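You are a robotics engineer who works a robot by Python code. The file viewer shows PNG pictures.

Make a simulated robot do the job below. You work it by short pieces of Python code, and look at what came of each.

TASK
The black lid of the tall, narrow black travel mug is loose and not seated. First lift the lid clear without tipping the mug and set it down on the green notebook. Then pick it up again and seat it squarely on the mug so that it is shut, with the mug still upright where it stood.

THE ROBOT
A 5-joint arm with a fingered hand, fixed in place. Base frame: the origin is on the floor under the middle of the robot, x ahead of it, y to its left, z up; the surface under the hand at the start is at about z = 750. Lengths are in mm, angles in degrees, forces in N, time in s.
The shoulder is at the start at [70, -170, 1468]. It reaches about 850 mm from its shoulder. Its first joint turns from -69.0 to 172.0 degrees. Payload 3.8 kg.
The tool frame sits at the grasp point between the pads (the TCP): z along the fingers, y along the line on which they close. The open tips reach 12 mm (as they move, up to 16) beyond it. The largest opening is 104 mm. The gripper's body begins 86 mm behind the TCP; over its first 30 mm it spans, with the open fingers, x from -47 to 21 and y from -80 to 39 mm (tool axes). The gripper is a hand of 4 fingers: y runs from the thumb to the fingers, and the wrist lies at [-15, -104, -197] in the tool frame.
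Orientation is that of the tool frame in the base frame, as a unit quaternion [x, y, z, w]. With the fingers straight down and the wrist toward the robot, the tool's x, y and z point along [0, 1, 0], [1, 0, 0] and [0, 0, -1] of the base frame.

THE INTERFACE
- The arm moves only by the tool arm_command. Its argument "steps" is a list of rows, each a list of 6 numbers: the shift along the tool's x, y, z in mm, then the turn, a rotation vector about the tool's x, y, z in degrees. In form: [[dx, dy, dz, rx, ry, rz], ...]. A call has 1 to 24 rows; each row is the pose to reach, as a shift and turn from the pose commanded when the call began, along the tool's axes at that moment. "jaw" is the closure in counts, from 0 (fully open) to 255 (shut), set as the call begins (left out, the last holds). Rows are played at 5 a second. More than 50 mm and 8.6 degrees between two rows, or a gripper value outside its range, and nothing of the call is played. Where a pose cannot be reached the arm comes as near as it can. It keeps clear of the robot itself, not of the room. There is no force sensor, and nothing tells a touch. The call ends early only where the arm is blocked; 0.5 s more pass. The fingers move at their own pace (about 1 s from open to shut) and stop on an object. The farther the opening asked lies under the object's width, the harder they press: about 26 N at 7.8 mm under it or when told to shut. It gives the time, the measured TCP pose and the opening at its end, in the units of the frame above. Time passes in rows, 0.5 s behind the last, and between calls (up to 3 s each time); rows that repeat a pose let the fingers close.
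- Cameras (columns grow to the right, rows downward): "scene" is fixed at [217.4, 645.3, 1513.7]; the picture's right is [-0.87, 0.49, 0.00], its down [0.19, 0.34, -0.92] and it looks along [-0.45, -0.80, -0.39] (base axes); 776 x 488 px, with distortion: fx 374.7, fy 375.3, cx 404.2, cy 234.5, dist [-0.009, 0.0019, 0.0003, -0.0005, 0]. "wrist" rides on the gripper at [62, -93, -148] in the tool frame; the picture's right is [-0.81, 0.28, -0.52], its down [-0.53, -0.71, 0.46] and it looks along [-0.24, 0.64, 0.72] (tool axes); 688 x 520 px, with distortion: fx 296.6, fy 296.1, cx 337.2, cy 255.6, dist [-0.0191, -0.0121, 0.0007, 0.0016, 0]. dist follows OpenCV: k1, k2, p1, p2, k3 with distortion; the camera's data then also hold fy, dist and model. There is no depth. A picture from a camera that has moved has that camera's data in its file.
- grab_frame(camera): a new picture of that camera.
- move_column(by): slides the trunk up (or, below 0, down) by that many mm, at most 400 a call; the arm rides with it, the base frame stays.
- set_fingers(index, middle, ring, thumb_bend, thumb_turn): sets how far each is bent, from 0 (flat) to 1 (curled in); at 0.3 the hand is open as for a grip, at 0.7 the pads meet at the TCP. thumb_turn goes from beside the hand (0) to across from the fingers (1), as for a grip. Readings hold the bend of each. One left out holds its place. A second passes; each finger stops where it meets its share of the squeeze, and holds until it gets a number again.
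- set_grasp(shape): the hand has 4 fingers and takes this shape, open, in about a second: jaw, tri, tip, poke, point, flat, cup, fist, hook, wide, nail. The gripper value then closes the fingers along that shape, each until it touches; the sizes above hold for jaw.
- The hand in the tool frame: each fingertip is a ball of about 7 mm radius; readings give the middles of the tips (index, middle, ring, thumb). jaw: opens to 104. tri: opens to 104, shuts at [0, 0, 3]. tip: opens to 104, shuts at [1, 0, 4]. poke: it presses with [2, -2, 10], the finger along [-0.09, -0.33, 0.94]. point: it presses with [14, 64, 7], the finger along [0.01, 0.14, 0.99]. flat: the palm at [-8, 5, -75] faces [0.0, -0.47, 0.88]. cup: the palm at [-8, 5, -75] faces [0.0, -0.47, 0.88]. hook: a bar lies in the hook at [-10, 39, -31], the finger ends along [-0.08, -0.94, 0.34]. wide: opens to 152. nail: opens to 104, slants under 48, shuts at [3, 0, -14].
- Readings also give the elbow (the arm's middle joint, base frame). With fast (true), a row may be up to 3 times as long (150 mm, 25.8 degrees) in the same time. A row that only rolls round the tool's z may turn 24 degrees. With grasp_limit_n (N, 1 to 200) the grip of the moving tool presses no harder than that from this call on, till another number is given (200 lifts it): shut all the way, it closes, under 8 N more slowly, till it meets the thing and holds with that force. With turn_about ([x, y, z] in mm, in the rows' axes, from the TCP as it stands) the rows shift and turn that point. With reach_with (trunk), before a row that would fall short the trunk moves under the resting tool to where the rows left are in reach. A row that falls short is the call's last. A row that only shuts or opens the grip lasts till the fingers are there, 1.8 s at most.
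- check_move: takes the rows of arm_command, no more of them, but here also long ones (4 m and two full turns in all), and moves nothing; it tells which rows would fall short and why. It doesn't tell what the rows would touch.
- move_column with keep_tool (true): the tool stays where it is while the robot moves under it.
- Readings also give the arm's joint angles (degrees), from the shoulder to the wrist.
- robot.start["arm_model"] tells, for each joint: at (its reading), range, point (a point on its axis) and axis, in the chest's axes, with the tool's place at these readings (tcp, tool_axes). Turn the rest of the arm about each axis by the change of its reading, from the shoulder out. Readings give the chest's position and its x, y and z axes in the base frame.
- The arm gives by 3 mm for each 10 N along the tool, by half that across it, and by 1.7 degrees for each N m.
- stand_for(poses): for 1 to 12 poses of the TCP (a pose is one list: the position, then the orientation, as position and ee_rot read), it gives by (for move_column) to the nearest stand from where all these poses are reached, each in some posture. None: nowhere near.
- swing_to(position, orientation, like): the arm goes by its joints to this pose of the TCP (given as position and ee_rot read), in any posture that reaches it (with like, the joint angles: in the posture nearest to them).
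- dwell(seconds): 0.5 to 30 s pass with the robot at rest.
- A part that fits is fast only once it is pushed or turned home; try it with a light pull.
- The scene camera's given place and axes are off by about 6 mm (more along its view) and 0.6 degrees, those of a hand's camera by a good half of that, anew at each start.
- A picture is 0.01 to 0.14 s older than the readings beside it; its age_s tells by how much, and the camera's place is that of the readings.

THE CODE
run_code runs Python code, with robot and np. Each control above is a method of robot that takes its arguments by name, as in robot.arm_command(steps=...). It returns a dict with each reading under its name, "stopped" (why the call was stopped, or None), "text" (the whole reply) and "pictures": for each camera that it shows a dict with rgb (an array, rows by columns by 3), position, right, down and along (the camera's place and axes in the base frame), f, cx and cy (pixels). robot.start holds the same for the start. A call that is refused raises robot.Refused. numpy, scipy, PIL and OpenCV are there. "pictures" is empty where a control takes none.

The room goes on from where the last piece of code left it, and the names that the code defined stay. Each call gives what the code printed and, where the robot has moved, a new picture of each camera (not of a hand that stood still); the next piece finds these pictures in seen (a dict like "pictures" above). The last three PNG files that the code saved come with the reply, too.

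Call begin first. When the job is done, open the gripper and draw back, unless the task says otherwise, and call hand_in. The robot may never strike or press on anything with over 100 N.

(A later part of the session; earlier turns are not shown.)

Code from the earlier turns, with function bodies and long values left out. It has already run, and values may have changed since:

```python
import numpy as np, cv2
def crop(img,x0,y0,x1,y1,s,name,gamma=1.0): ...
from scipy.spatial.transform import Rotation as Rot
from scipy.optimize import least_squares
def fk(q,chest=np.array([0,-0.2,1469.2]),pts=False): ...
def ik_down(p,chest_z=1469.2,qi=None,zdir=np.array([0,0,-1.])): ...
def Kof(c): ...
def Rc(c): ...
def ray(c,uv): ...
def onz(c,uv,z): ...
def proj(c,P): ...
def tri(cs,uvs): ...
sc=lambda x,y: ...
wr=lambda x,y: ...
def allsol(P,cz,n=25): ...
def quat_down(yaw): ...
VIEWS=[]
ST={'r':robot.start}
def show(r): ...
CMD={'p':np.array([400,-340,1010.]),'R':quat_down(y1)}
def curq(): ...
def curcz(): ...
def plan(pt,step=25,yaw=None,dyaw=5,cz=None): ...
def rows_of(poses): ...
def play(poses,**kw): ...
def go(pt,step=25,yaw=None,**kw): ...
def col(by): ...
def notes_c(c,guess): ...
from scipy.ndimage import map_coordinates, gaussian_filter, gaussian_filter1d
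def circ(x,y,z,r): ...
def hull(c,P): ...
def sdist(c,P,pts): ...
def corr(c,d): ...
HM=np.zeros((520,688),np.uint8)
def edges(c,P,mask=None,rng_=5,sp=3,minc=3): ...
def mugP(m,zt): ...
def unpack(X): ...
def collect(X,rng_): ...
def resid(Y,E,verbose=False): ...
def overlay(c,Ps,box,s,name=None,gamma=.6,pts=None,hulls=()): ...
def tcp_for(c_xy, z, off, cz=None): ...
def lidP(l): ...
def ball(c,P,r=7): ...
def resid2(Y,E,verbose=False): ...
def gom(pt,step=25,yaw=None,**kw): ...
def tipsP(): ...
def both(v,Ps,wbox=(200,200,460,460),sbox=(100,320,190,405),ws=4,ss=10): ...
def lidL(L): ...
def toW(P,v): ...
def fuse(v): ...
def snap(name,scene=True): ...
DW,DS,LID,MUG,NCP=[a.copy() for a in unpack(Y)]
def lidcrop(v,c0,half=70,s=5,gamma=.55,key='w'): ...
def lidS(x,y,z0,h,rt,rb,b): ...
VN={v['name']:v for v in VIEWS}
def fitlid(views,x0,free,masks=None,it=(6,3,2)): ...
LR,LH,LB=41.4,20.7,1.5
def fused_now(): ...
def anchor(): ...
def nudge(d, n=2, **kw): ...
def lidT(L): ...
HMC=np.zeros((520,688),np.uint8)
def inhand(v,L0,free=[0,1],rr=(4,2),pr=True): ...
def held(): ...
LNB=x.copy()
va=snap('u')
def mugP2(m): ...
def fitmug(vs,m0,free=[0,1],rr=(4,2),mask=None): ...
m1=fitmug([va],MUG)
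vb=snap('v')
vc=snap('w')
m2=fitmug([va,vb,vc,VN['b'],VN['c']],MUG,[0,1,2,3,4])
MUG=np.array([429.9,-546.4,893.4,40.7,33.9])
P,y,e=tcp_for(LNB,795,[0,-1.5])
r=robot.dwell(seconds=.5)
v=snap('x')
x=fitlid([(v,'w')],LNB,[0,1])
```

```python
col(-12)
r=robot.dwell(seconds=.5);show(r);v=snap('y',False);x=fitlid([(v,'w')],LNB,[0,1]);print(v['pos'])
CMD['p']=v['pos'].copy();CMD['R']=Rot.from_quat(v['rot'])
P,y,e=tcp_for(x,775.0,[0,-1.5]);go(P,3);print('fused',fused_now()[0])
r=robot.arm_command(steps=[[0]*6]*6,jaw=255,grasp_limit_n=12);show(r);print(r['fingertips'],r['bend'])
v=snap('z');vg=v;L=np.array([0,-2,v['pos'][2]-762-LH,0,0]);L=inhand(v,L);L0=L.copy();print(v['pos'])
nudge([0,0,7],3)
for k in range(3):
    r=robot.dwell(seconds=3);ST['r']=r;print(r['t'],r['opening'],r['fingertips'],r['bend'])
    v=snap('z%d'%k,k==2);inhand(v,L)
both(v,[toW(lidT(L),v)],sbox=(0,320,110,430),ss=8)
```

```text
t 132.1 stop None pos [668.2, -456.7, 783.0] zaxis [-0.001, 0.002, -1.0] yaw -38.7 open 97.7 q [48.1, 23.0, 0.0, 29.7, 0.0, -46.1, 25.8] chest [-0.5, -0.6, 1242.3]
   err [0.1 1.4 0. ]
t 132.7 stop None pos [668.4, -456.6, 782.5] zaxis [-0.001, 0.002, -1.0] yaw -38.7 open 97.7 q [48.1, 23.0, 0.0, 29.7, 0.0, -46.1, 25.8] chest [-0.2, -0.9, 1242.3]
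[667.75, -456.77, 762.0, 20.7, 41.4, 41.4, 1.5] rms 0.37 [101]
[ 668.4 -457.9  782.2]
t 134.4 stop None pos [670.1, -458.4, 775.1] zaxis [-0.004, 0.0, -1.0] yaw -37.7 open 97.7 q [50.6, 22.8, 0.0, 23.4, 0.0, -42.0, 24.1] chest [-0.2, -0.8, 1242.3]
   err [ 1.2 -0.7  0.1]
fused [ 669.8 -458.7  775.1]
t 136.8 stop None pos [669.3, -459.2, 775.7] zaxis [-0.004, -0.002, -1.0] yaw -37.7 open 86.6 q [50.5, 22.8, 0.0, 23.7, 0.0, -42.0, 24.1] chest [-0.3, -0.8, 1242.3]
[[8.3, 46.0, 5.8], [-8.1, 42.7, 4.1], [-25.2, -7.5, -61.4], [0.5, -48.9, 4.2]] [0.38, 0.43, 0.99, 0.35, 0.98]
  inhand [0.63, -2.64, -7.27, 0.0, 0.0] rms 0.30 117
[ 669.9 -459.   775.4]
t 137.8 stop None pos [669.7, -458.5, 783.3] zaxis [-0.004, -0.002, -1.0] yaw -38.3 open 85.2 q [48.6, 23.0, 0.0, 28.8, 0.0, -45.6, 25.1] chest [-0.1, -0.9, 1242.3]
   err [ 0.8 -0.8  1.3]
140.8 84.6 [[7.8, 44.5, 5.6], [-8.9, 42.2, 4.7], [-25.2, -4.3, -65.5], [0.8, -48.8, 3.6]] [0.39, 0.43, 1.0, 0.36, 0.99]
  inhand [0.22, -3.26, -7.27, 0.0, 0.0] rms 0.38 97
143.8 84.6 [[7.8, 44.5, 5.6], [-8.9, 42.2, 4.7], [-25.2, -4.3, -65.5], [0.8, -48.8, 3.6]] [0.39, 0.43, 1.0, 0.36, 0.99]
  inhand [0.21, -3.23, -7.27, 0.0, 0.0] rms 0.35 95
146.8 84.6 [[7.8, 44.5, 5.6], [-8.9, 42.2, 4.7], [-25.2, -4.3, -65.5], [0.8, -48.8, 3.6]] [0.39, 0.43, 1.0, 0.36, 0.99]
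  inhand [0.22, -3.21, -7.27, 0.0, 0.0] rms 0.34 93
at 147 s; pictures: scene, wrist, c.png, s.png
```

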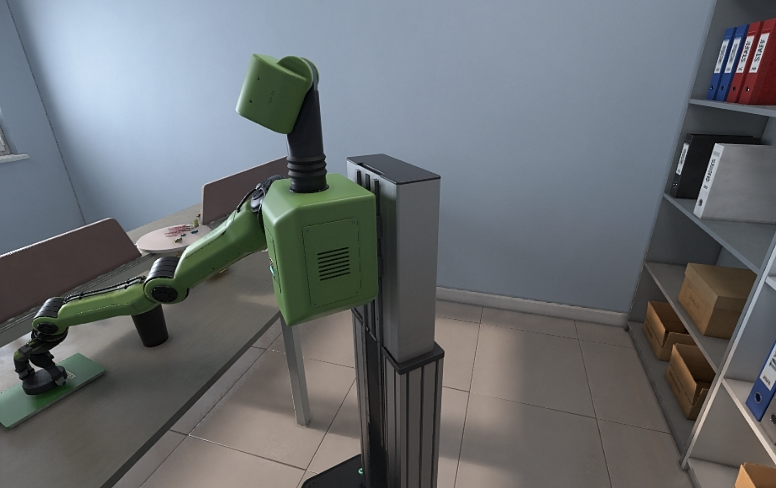

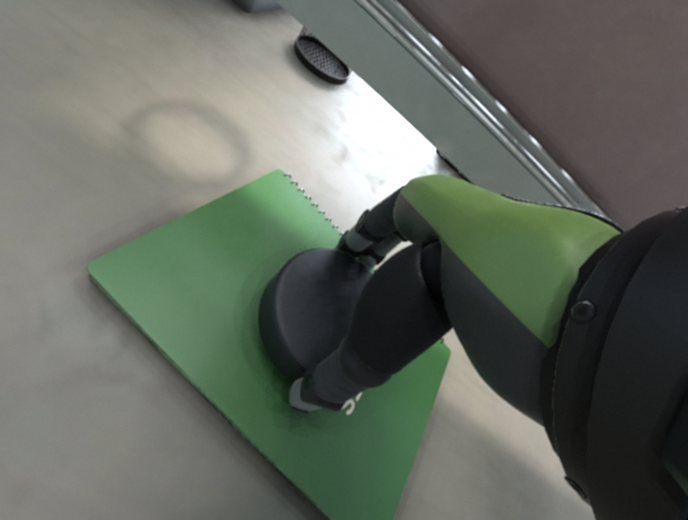

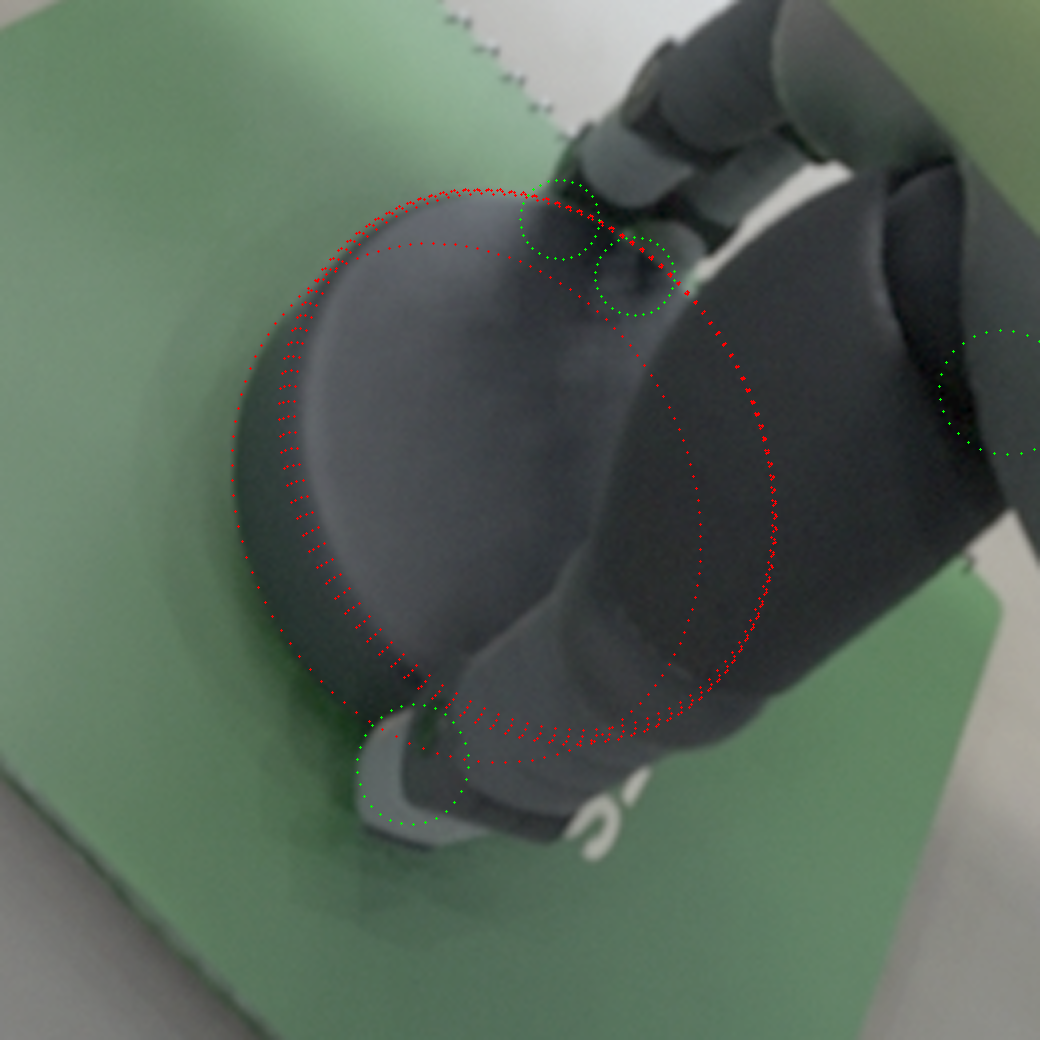

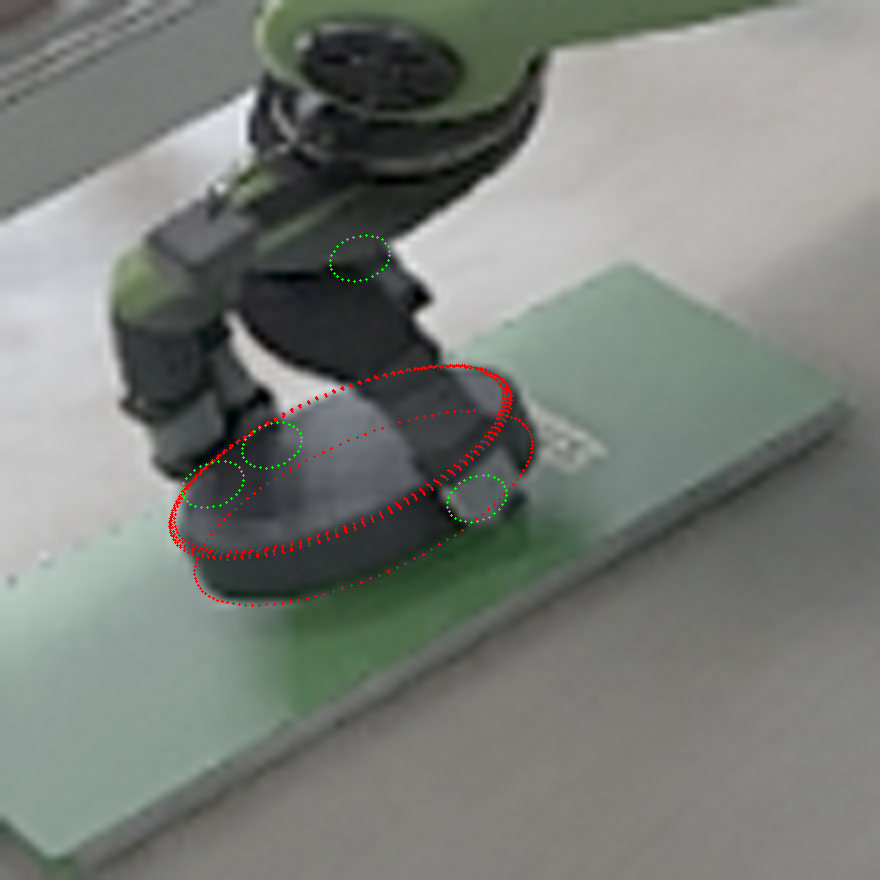

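```python
L=np.array([0.25,-3.2,-7.3,0,0])
gom([665,-458,800],5);held()
gom([550,-450,800],8);held()
col(65);held();col(65);held()
gom([500,-470,915],8);held()
col(50);held()
gom([480,-490,925],8);held()
col(52);held()
P,y,e=tcp_for(MUG,935,L[:2]);print(P,y,e)
gom(P,7);held()
r=robot.dwell(seconds=1);show(r)
v=snap('A');both(v,[toW(lidT(L),v),mugP2(MUG)],sbox=(105,235,205,355),ss=8)
```

```text
t 148.0 stop None pos [664.6, -457.0, 799.5] zaxis [-0.002, -0.001, -1.0] yaw -40.3 open 84.6 q [45.0, 23.6, 0.0, 38.6, 0.0, -52.6, 28.2] chest [-0.4, -1.0, 1242.3]
   err [-0.4  1.  -0.5]
   held w 92.2 [[7.8, 44.5, 5.6], [-8.9, 42.2, 4.7], [-25.2, -4.3, -65.5], [0.8, -48.8, 3.6]]
t 151.4 stop None pos [549.4, -449.3, 797.3] zaxis [0.005, 0.004, -1.0] yaw -54.1 open 84.6 q [19.0, 29.2, 0.0, 80.1, 0.0, -75.7, 50.5] chest [-0.4, -1.0, 1242.3]
   err [-0.6  0.7 -2.7]
   held w 92.2 [[7.8, 44.5, 5.6], [-8.9, 42.2, 4.7], [-25.2, -4.3, -65.5], [0.8, -48.8, 3.6]]
t 152.7 stop None pos [550.5, -448.9, 861.7] zaxis [0.001, 0.003, -1.0] yaw -54.1 open 84.6 q [19.2, 29.1, 0.0, 79.9, 0.0, -75.9, 50.2] chest [0.2, -0.7, 1305.4]
   err [ 0.5  1.1 -3.3]
   held w 92.2 [[7.8, 44.5, 5.6], [-8.9, 42.2, 4.7], [-25.2, -4.3, -65.5], [0.8, -48.8, 3.6]]
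t 154.0 stop None pos [550.8, -448.5, 927.0] zaxis [0.001, 0.003, -1.0] yaw -54.1 open 84.6 q [19.1, 29.1, 0.0, 80.0, 0.0, -75.9, 50.2] chest [0.2, -0.6, 1370.4]
   err [ 0.8  1.5 -3. ]
   held w 92.2 [[7.8, 44.5, 5.6], [-8.9, 42.2, 4.7], [-25.2, -4.3, -65.5], [0.8, -48.8, 3.6]]
t 156.1 stop None pos [500.1, -469.8, 916.0] zaxis [0.006, -0.001, -1.0] yaw -64.1 open 84.6 q [11.7, 33.0, 0.0, 85.8, 0.0, -79.9, 62.4] chest [-0.0, -0.5, 1370.4]
   err [0.1 0.2 1. ]
   held w 92.2 [[7.8, 44.5, 5.6], [-8.9, 42.2, 4.7], [-25.2, -4.3, -65.5], [0.8, -48.8, 3.6]]
t 157.3 stop None pos [501.0, -471.7, 965.8] zaxis [0.004, -0.001, -1.0] yaw -64.1 open 84.6 q [11.7, 33.1, 0.0, 86.0, 0.0, -80.2, 62.4] chest [-0.0, 0.0, 1418.2]
   err [ 1.  -1.7  0.8]
   held w 92.2 [[7.8, 44.5, 5.6], [-8.9, 42.2, 4.7], [-25.2, -4.3, -65.5], [0.8, -48.8, 3.6]]
t 159.1 stop None pos [479.4, -490.6, 926.1] zaxis [-0.004, 0.001, -1.0] yaw -66.3 open 84.6 q [9.1, 33.6, 0.0, 80.2, 0.0, -73.9, 65.3] chest [-0.3, 0.2, 1418.2]
   err [-0.6 -0.6  1.1]
   held w 92.2 [[7.8, 44.5, 5.6], [-8.9, 42.2, 4.7], [-25.2, -4.3, -65.5], [0.8, -48.8, 3.6]]
t 160.2 stop None pos [481.3, -490.5, 977.8] zaxis [-0.004, 0.001, -1.0] yaw -66.3 open 84.6 q [9.1, 33.6, 0.0, 80.2, 0.0, -73.9, 65.3] chest [0.7, 0.0, 1469.4]
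   err [ 1.3 -0.5  0.8]
   held w 92.2 [[7.8, 44.5, 5.6], [-8.9, 42.2, 4.7], [-25.2, -4.3, -65.5], [0.8, -48.8, 3.6]]
[ 430.1 -549.6  935. ] -81.43675318986028 2.399999898819682e-05
t 163.4 stop None pos [430.8, -549.4, 936.6] zaxis [0.004, -0.002, -1.0] yaw -81.4 open 84.6 q [7.3, 36.6, 0.0, 69.2, 0.0, -69.7, 78.9] chest [0.8, 0.0, 1469.4]
   err [0.7 0.2 1.6]
   held w 92.2 [[7.8, 44.5, 5.6], [-8.9, 42.2, 4.7], [-25.2, -4.3, -65.5], [0.8, -48.8, 3.6]]
t 164.4 stop None pos [430.4, -549.5, 936.7] zaxis [0.004, -0.002, -1.0] yaw -81.4 open 84.6 q [7.2, 36.6, 0.0, 69.2, 0.0, -69.7, 78.9] chest [0.7, 0.0, 1469.4]
at 164 s; pictures: scene, wrist, c.png, s.png
```

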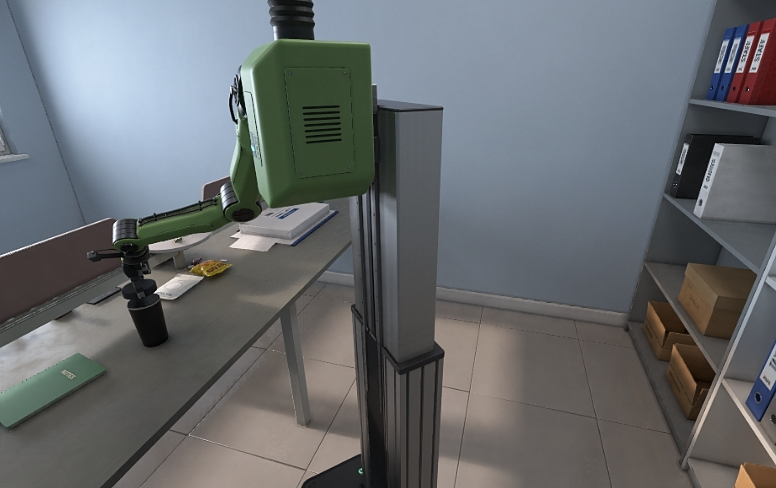

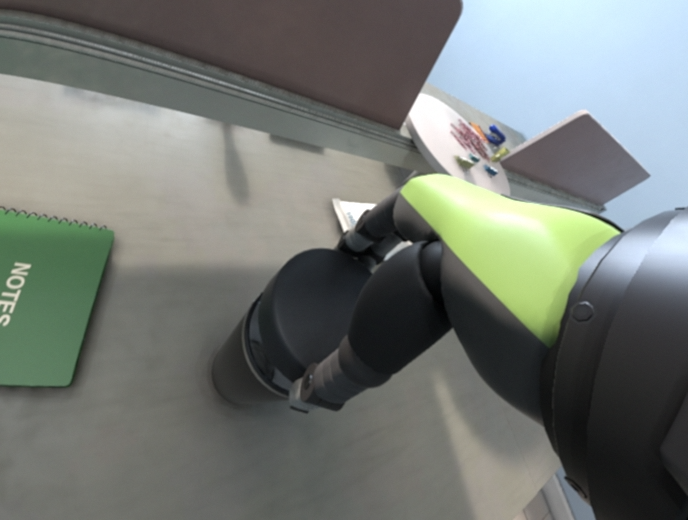

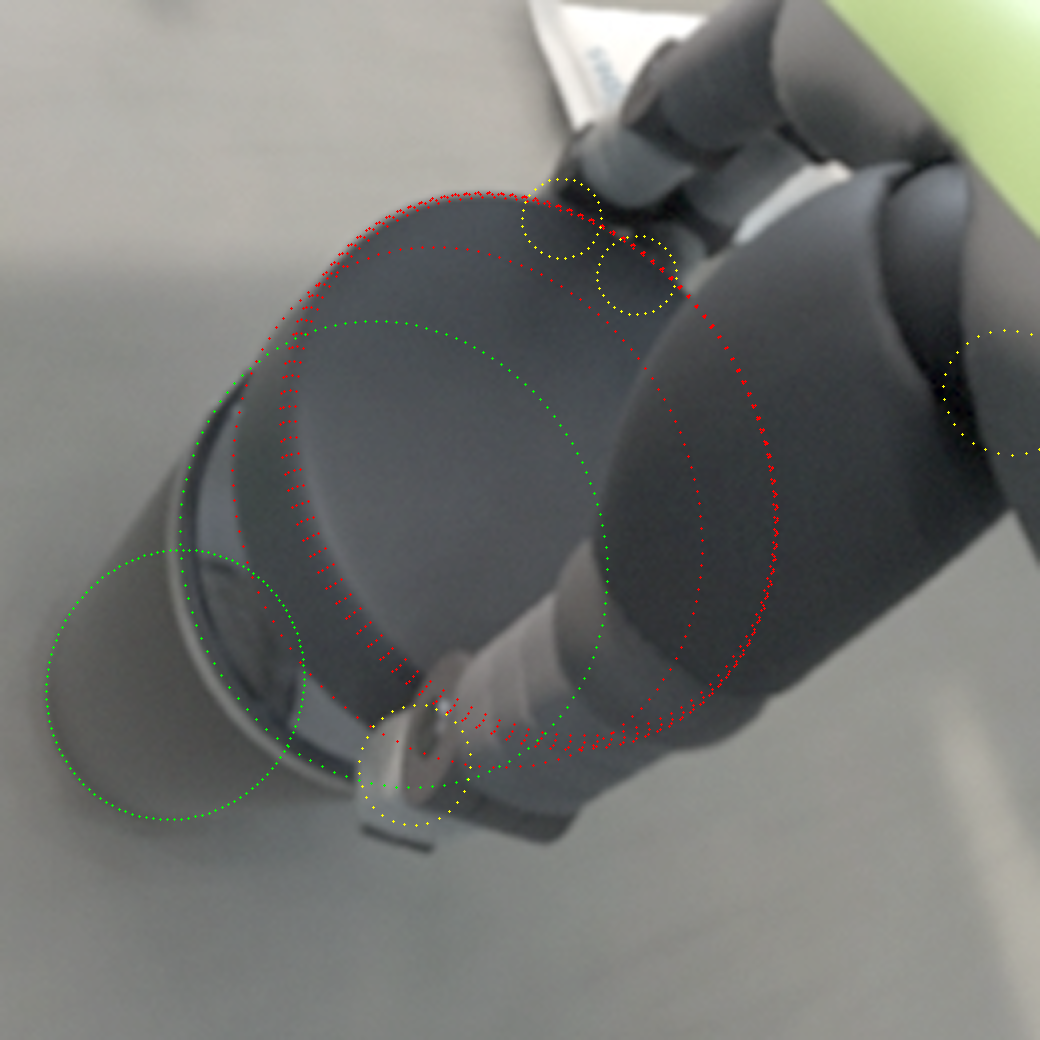

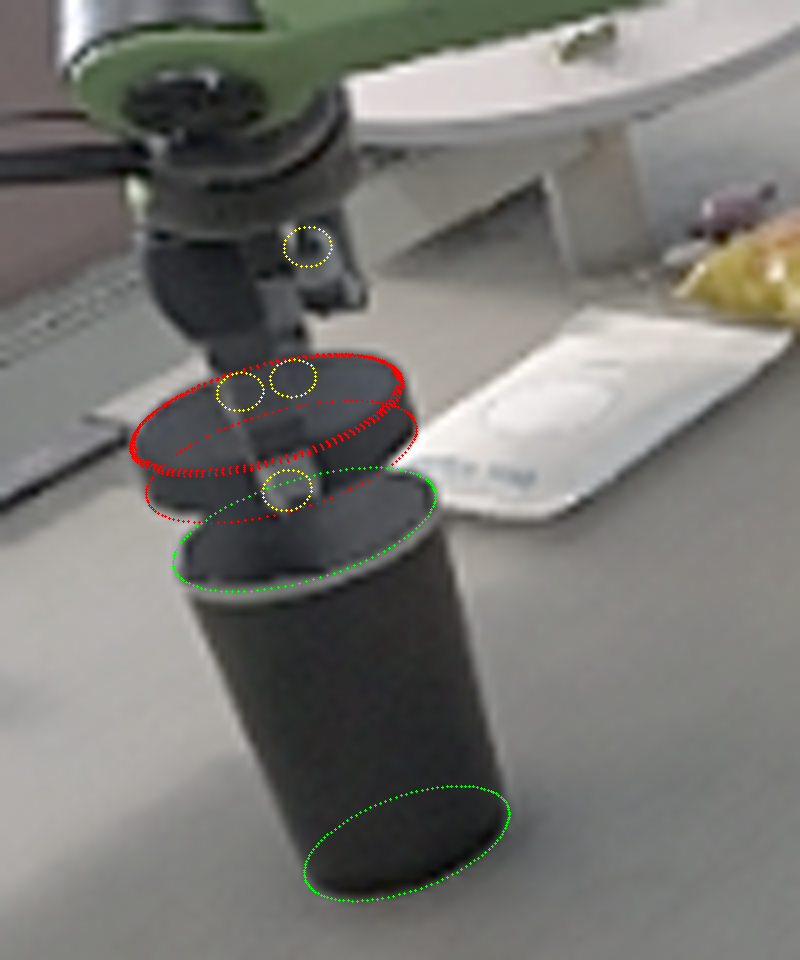

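```python
def ridge(c,P,mask,rng_=3):
    uv=proj(c,P);t=np.roll(uv,-1,0)-np.roll(uv,1,0);t/=np.linalg.norm(t,axis=1)[:,None];n=np.c_[t[:,1],-t[:,0]]
    ctr=P.mean(0);toc=c['position']-ctr;toc[2]=0;toc/=np.linalg.norm(toc)
    g=gaussian_filter(c['rgb'].astype(float).mean(2),0.5);o=np.arange(-rng_,rng_+.01,.1);out=[]
    for Pw,pp,nn in zip(P,uv,n):
        if (Pw-ctr)@toc<0.45*np.linalg.norm(Pw-ctr): continue
        q=pp+o[:,None]*nn
        if mask[q[:,1].astype(int),q[:,0].astype(int)].any(): continue
        pr=map_coordinates(g,[q[:,1],q[:,0]],order=3,prefilter=False);k=np.argmax(pr)
        if 3<k<len(o)-4 and pr[k]-max(pr[0],pr[-1])>4: out.append(q[k])
    return np.array(out).reshape(-1,2)
def fitband(v,mxy,b0=(890.5,41)):
    c=corr(v['w'],DW);b=np.array(b0,float)
    e=ridge(c,circ(mxy[0],mxy[1],*b),HM)
    s=least_squares(lambda z:sdist(c,circ(mxy[0],mxy[1],z[0],41.0),e),b[:1],loss='soft_l1',f_scale=.3);return s.x[0],s.fun.std(),len(e)
for vv in (va,vb,vc):
    mm=fitmug([vv],MUG);print(np.round(fitband(vv,mm),2).tolist())
def mug_held(v,L,zb):
    c=corr(v['w'],DW);mk=HMC.copy();poly,_=hull(c,toW(lidT(L),v))
    m2=np.zeros_like(mk);cv2.fillPoly(m2,[np.round(poly).astype(np.int32)],1);mk2=mk|m2;mk=mk|cv2.dilate(m2,np.ones((3,3),np.uint8))
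    x=MUG.copy()
    for r_ in (3,2):
        e=edges(c,mugP2(x),mk,r_,1.5);eb=ridge(c,circ(x[0],x[1],zb,41),mk2,min(r_,2.5))
        def f(z):
            xx=x.copy();xx[:2]=z
            return np.r_[sdist(c,mugP2(xx),e)*.6,sdist(c,circ(z[0],z[1],zb,41),eb)*1.5]
        s=least_squares(f,x[:2],loss='soft_l1',f_scale=.5);x[:2]=s.x
    lb=toW(np.array([[L[0],L[1],L[2]+LH]]),v)[0]
    print('  mug',np.round(x[:2],2).tolist(),len(e),len(eb),'rms %.2f'%s.fun.std(),'lid bottom',np.round(lb,2).tolist(),'mug-lid',np.round(x[:2]-lb[:2],2).tolist())
    return x,lb
CMD['p']=v['pos'].copy();CMD['R']=Rot.from_quat(v['rot'])
P,y,e=tcp_for(MUG,913,L[:2]);go(P,4);held()
r=robot.dwell(seconds=.5);show(r)
v=snap('B');both(v,[toW(lidT(L),v),mugP2(MUG)],sbox=(105,255,185,355),ss=10)
```

```text
mug [430.11, -546.65, 893.4, 40.7, 33.9] rms 0.38 [157]
[889.9, 0.22, 27.0]
  mug [429.7, -546.87, 893.4, 40.7, 33.9] rms 0.37 [164]
[890.48, 0.12, 25.0]
  mug [429.69, -546.62, 893.4, 40.7, 33.9] rms 0.35 [161]
[890.59, 0.15, 24.0]
t 166.0 stop None pos [430.8, -549.0, 914.8] zaxis [-0.004, -0.001, -1.0] yaw -75.1 open 84.6 q [6.7, 35.6, 0.0, 65.2, 0.0, -61.9, 73.8] chest [0.6, 0.0, 1469.4]
   err [0.3 0.6 1.8]
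   held w 92.2 [[7.8, 44.5, 5.6], [-8.9, 42.2, 4.7], [-25.2, -4.3, -65.5], [0.8, -48.8, 3.6]]
t 166.5 stop None pos [430.8, -549.1, 915.0] zaxis [-0.004, -0.001, -1.0] yaw -75.1 open 84.6 q [6.7, 35.7, 0.0, 65.3, 0.0, -61.9, 73.9] chest [0.7, 0.0, 1469.4]
at 167 s; pictures: scene, wrist, c.png, s.png
```

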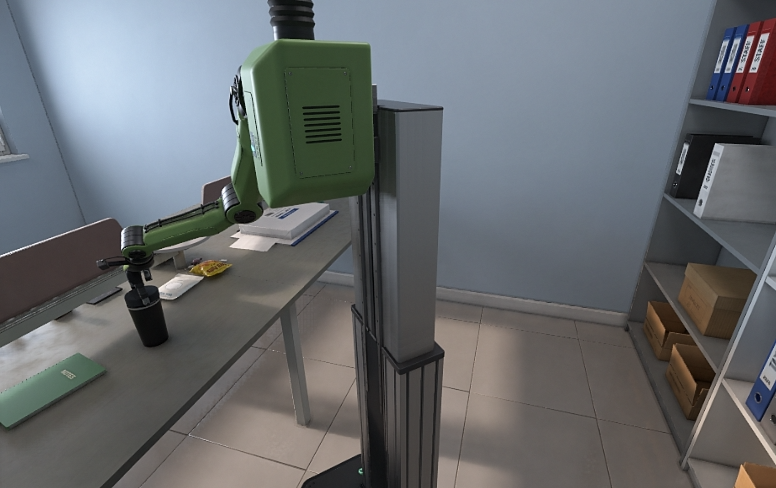

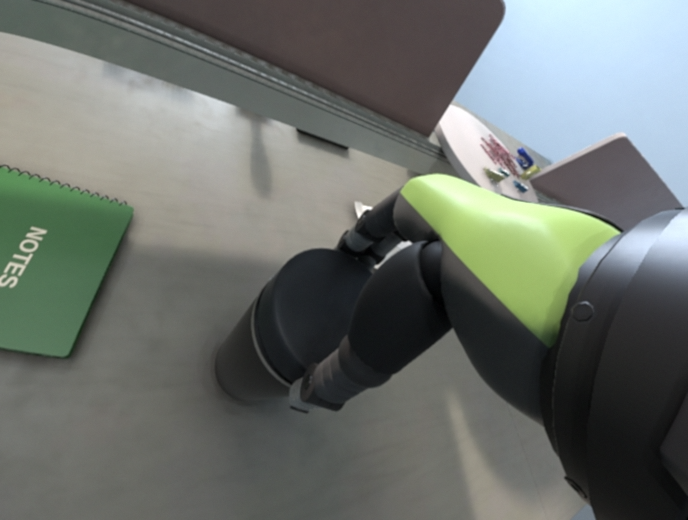

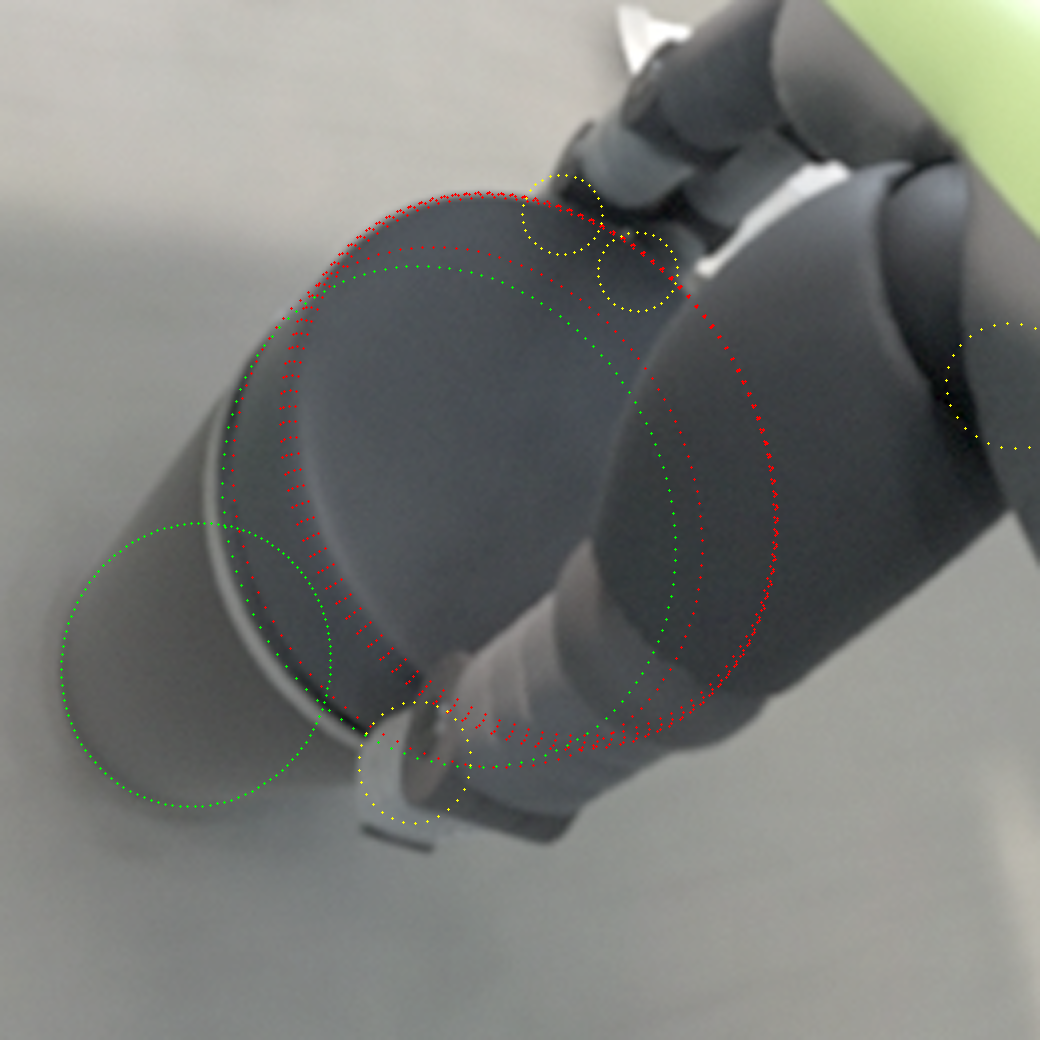

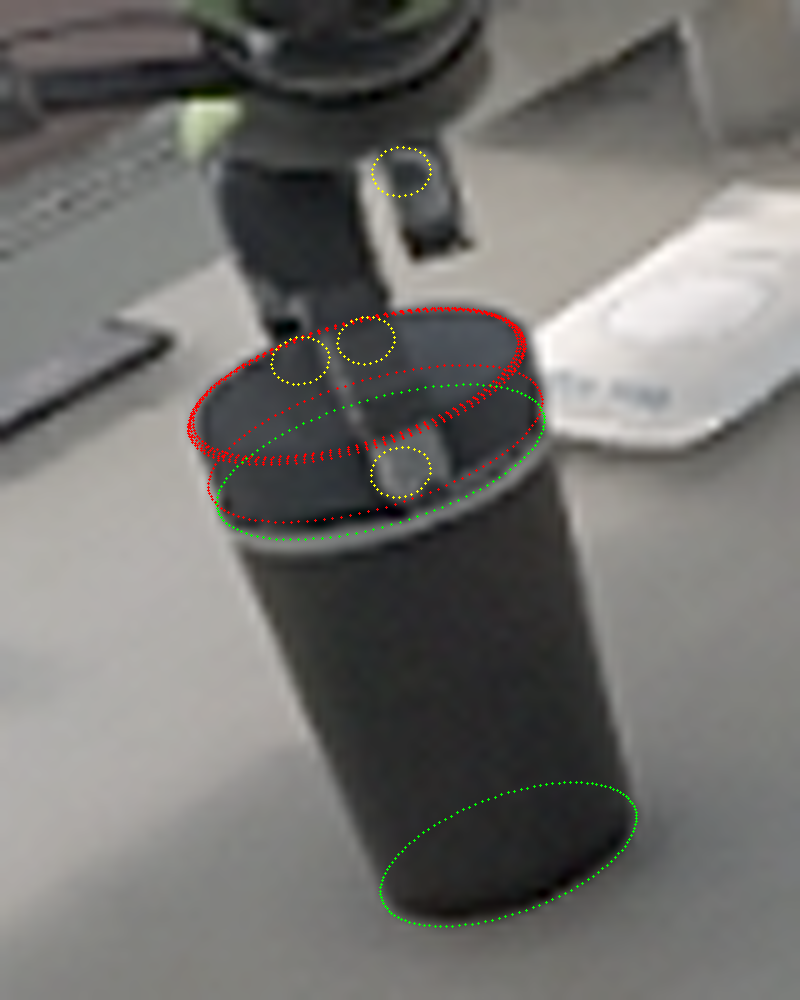

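```python
ZB=890.5
mug_held(VIEWS[-2],L,ZB)
x,lb=mug_held(v,L,ZB)
print('tilt',np.round(Rot.from_quat(v['rot']).as_matrix()[:,2],4).tolist())
CMD['p']=v['pos'].copy();CMD['R']=Rot.from_quat(v['rot'])
d=x[:2]-lb[:2]
go(CMD['p']+[d[0],d[1],896-lb[2]],2);held()
r=robot.dwell(seconds=.5);show(r)
v=snap('C');x,lb=mug_held(v,L,ZB);both(v,[toW(lidT(L),v),mugP2(MUG)],sbox=(105,255,185,355),ss=10)
overlay(v['w'],[],(205,230,385,420),5,'raw.png',gamma=.5);
```

```text
mug [429.85, -545.99] 97 28 rms 0.23 lid bottom [430.26, -546.69, 922.45] mug-lid [-0.41, 0.7]
  mug [430.63, -546.11] 97 23 rms 0.25 lid bottom [429.73, -546.47, 899.76] mug-lid [0.9, 0.36]
tilt [-0.0035, -0.0004, -1.0]
t 167.2 stop None pos [430.9, -551.8, 910.0] zaxis [0.0, 0.0, -1.0] yaw -74.3 open 84.6 q [6.8, 35.6, 0.0, 64.4, 0.0, -60.5, 73.2] chest [0.6, -0.1, 1469.4]
   err [-0.4 -2.5  0.6]
   held w 92.2 [[7.8, 44.5, 5.6], [-8.9, 42.2, 4.7], [-25.2, -4.3, -65.5], [0.8, -48.8, 3.6]]
t 167.7 stop None pos [430.8, -551.7, 910.1] zaxis [0.0, 0.0, -1.0] yaw -74.3 open 84.6 q [6.8, 35.6, 0.0, 64.4, 0.0, -60.5, 73.3] chest [0.6, 0.0, 1469.4]
  mug [430.03, -546.64] 87 22 rms 0.19 lid bottom [430.3, -548.09, 896.63] mug-lid [-0.28, 1.45]
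at 168 s; pictures: scene, wrist, c.png, s.png, raw.png
```

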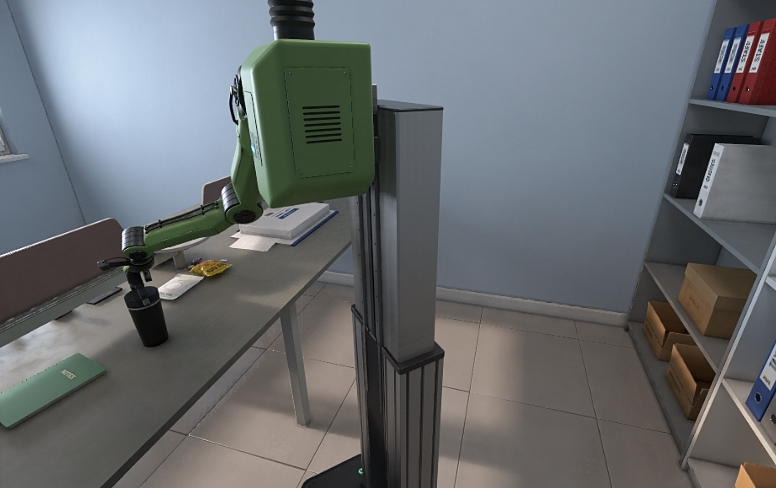

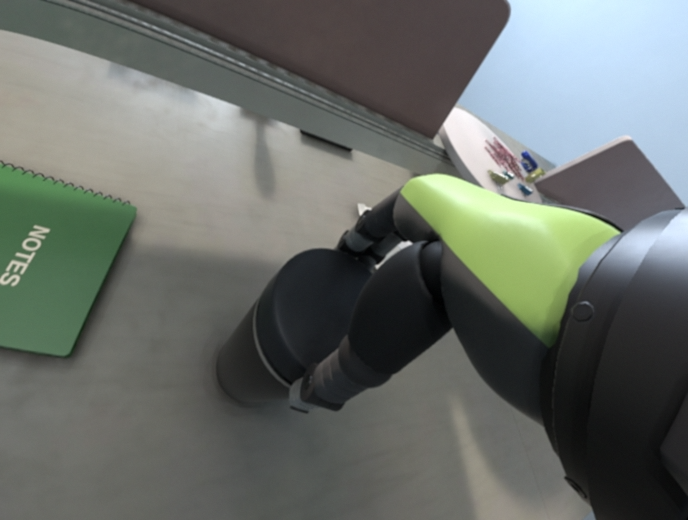

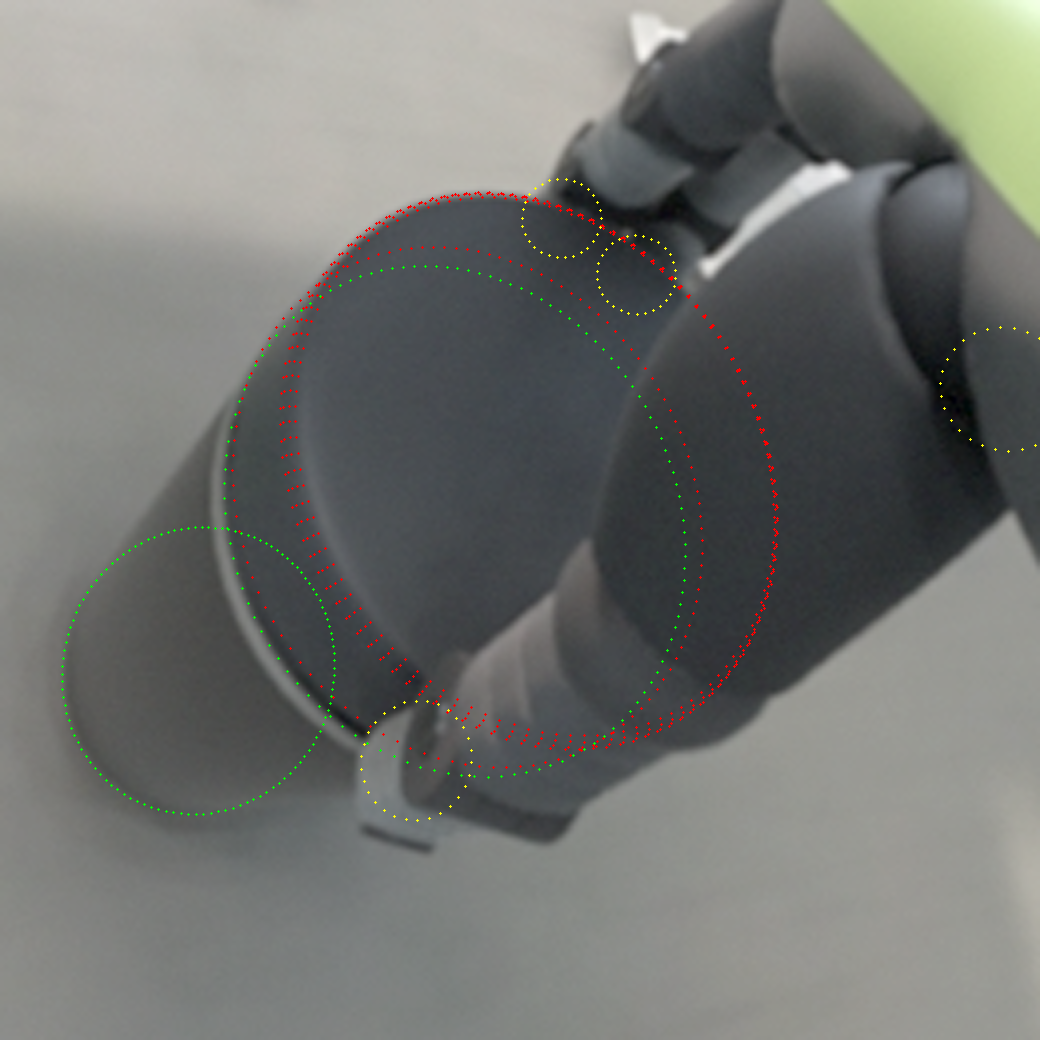

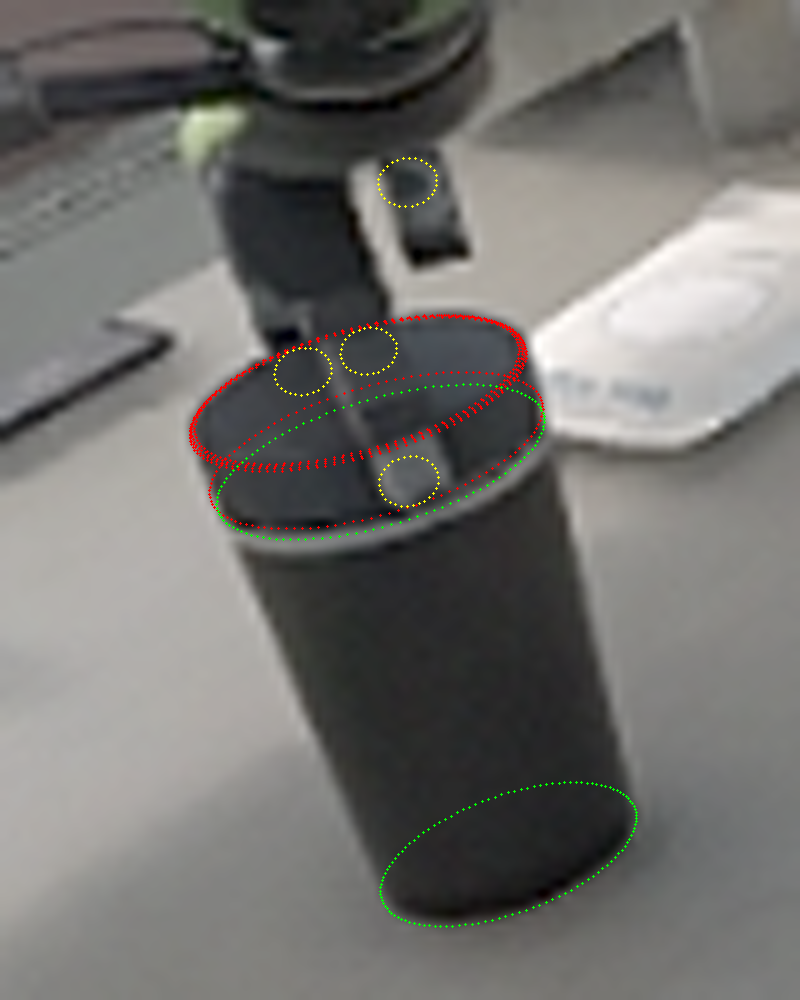

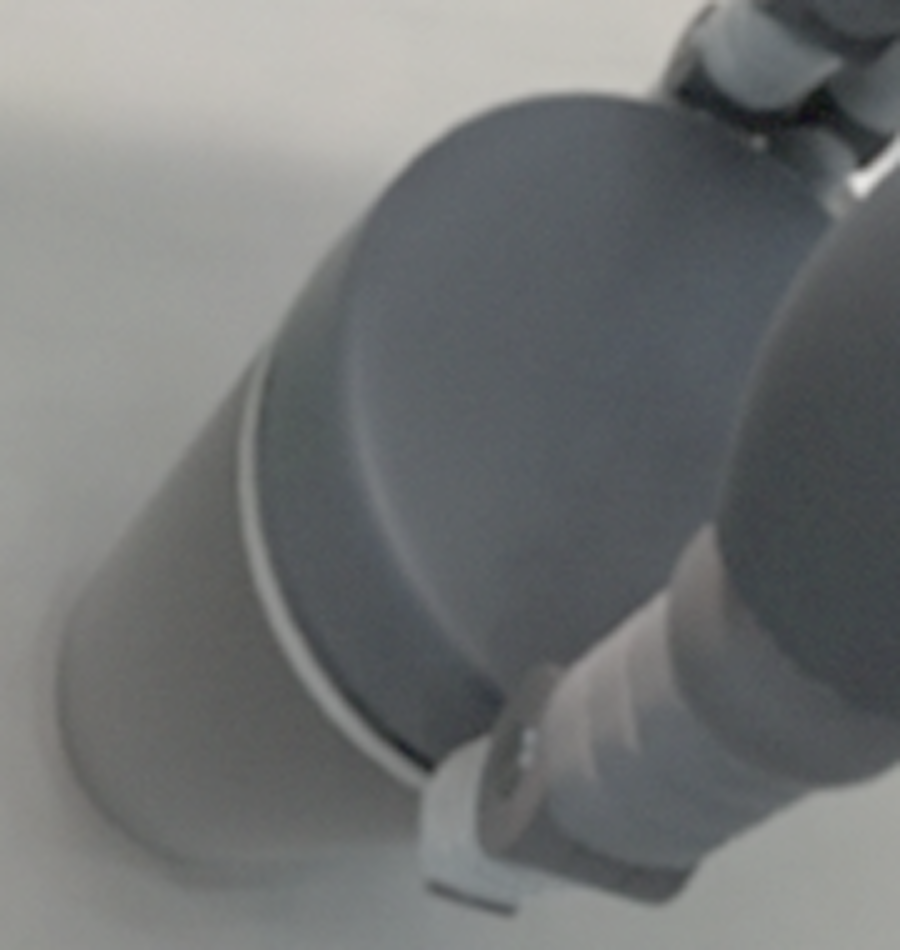

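```python
CMD['p']=v['pos'].copy();CMD['R']=Rot.from_quat(v['rot'])
nudge([-.2,1.3,-1],2)
def look(nm,scene=False):
    r=robot.dwell(seconds=.5);ST['r']=r;v=snap(nm,scene)
    print('  cmd',np.round(CMD['p'],2).tolist(),'meas',np.round(v['pos'],2).tolist(),'dz %.2f'%(v['pos'][2]-CMD['p'][2]),r['fingertips'])
    return (v,)+mug_held(v,L,ZB)
v,x,lb=look('D')
for k in range(3):
    nudge([0,0,-1.5],1);v,x,lb=look('E%d'%k,k==2)
both(v,[toW(lidT(L),v),mugP2(MUG)],sbox=(105,255,185,355),ss=10)
overlay(v['w'],[],(205,230,385,420),5,'raw.png',gamma=.5);
```

```text
t 168.5 stop None pos [430.9, -550.2, 908.4] zaxis [0.0, 0.0, -1.0] yaw -73.7 open 84.6 q [6.6, 35.4, 0.0, 64.5, 0.0, -60.1, 73.0] chest [0.7, 0.0, 1469.4]
   err [ 0.2 -0.3 -0.6]
  cmd [430.73, -549.93, 909.03] meas [430.59, -549.49, 908.19] dz -0.84 [[7.8, 44.5, 5.6], [-8.9, 42.2, 4.7], [-25.2, -4.3, -65.5], [0.8, -48.8, 3.6]]
  mug [429.71, -546.6] 83 1 rms 0.18 lid bottom [429.93, -546.35, 894.79] mug-lid [-0.22, -0.25]
t 169.5 stop None pos [430.9, -548.0, 906.9] zaxis [0.0, 0.0, -1.0] yaw -73.3 open 84.6 q [6.7, 35.3, 0.0, 64.2, 0.0, -59.7, 72.6] chest [0.7, 0.0, 1469.4]
   err [ 0.2  1.9 -0.6]
  cmd [430.73, -549.93, 907.53] meas [431.55, -548.4, 906.96] dz -0.57 [[7.8, 44.5, 5.6], [-8.9, 42.2, 4.7], [-25.2, -4.3, -65.5], [0.8, -48.8, 3.6]]
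  mug [430.19, -546.21] 85 0 rms 0.20 lid bottom [430.87, -545.26, 893.56] mug-lid [-0.68, -0.95]
t 170.5 stop None pos [429.9, -548.0, 906.2] zaxis [0.002, -0.002, -1.0] yaw -72.8 open 84.5 q [6.4, 35.3, 0.0, 64.2, 0.0, -59.0, 72.3] chest [0.3, 0.4, 1469.4]
   err [-0.8  1.9  0.2]
  cmd [430.73, -549.93, 906.03] meas [430.17, -548.27, 906.32] dz 0.29 [[7.8, 44.5, 5.6], [-8.9, 42.2, 4.7], [-25.2, -4.3, -65.5], [0.8, -48.8, 3.6]]
  mug [429.62, -545.92] 87 0 rms 0.22 lid bottom [429.47, -545.17, 892.91] mug-lid [0.14, -0.75]
t 171.4 stop None pos [429.6, -549.8, 906.8] zaxis [0.001, -0.004, -1.0] yaw -72.8 open 84.3 q [6.4, 35.4, 0.0, 64.0, 0.0, -58.8, 72.3] chest [-0.5, -0.2, 1470.9]
   err [-1.1  0.1  2.3]
  cmd [430.73, -549.93, 904.53] meas [429.75, -549.96, 906.21] dz 1.68 [[7.8, 44.5, 5.6], [-9.0, 41.0, 3.5], [-25.2, -4.3, -65.5], [0.3, -49.9, 4.1]]
  mug [429.16, -547.3] 87 0 rms 0.21 lid bottom [429.05, -546.88, 892.8] mug-lid [0.11, -0.43]
at 172 s; pictures: scene, wrist, c.png, s.png, raw.png
```

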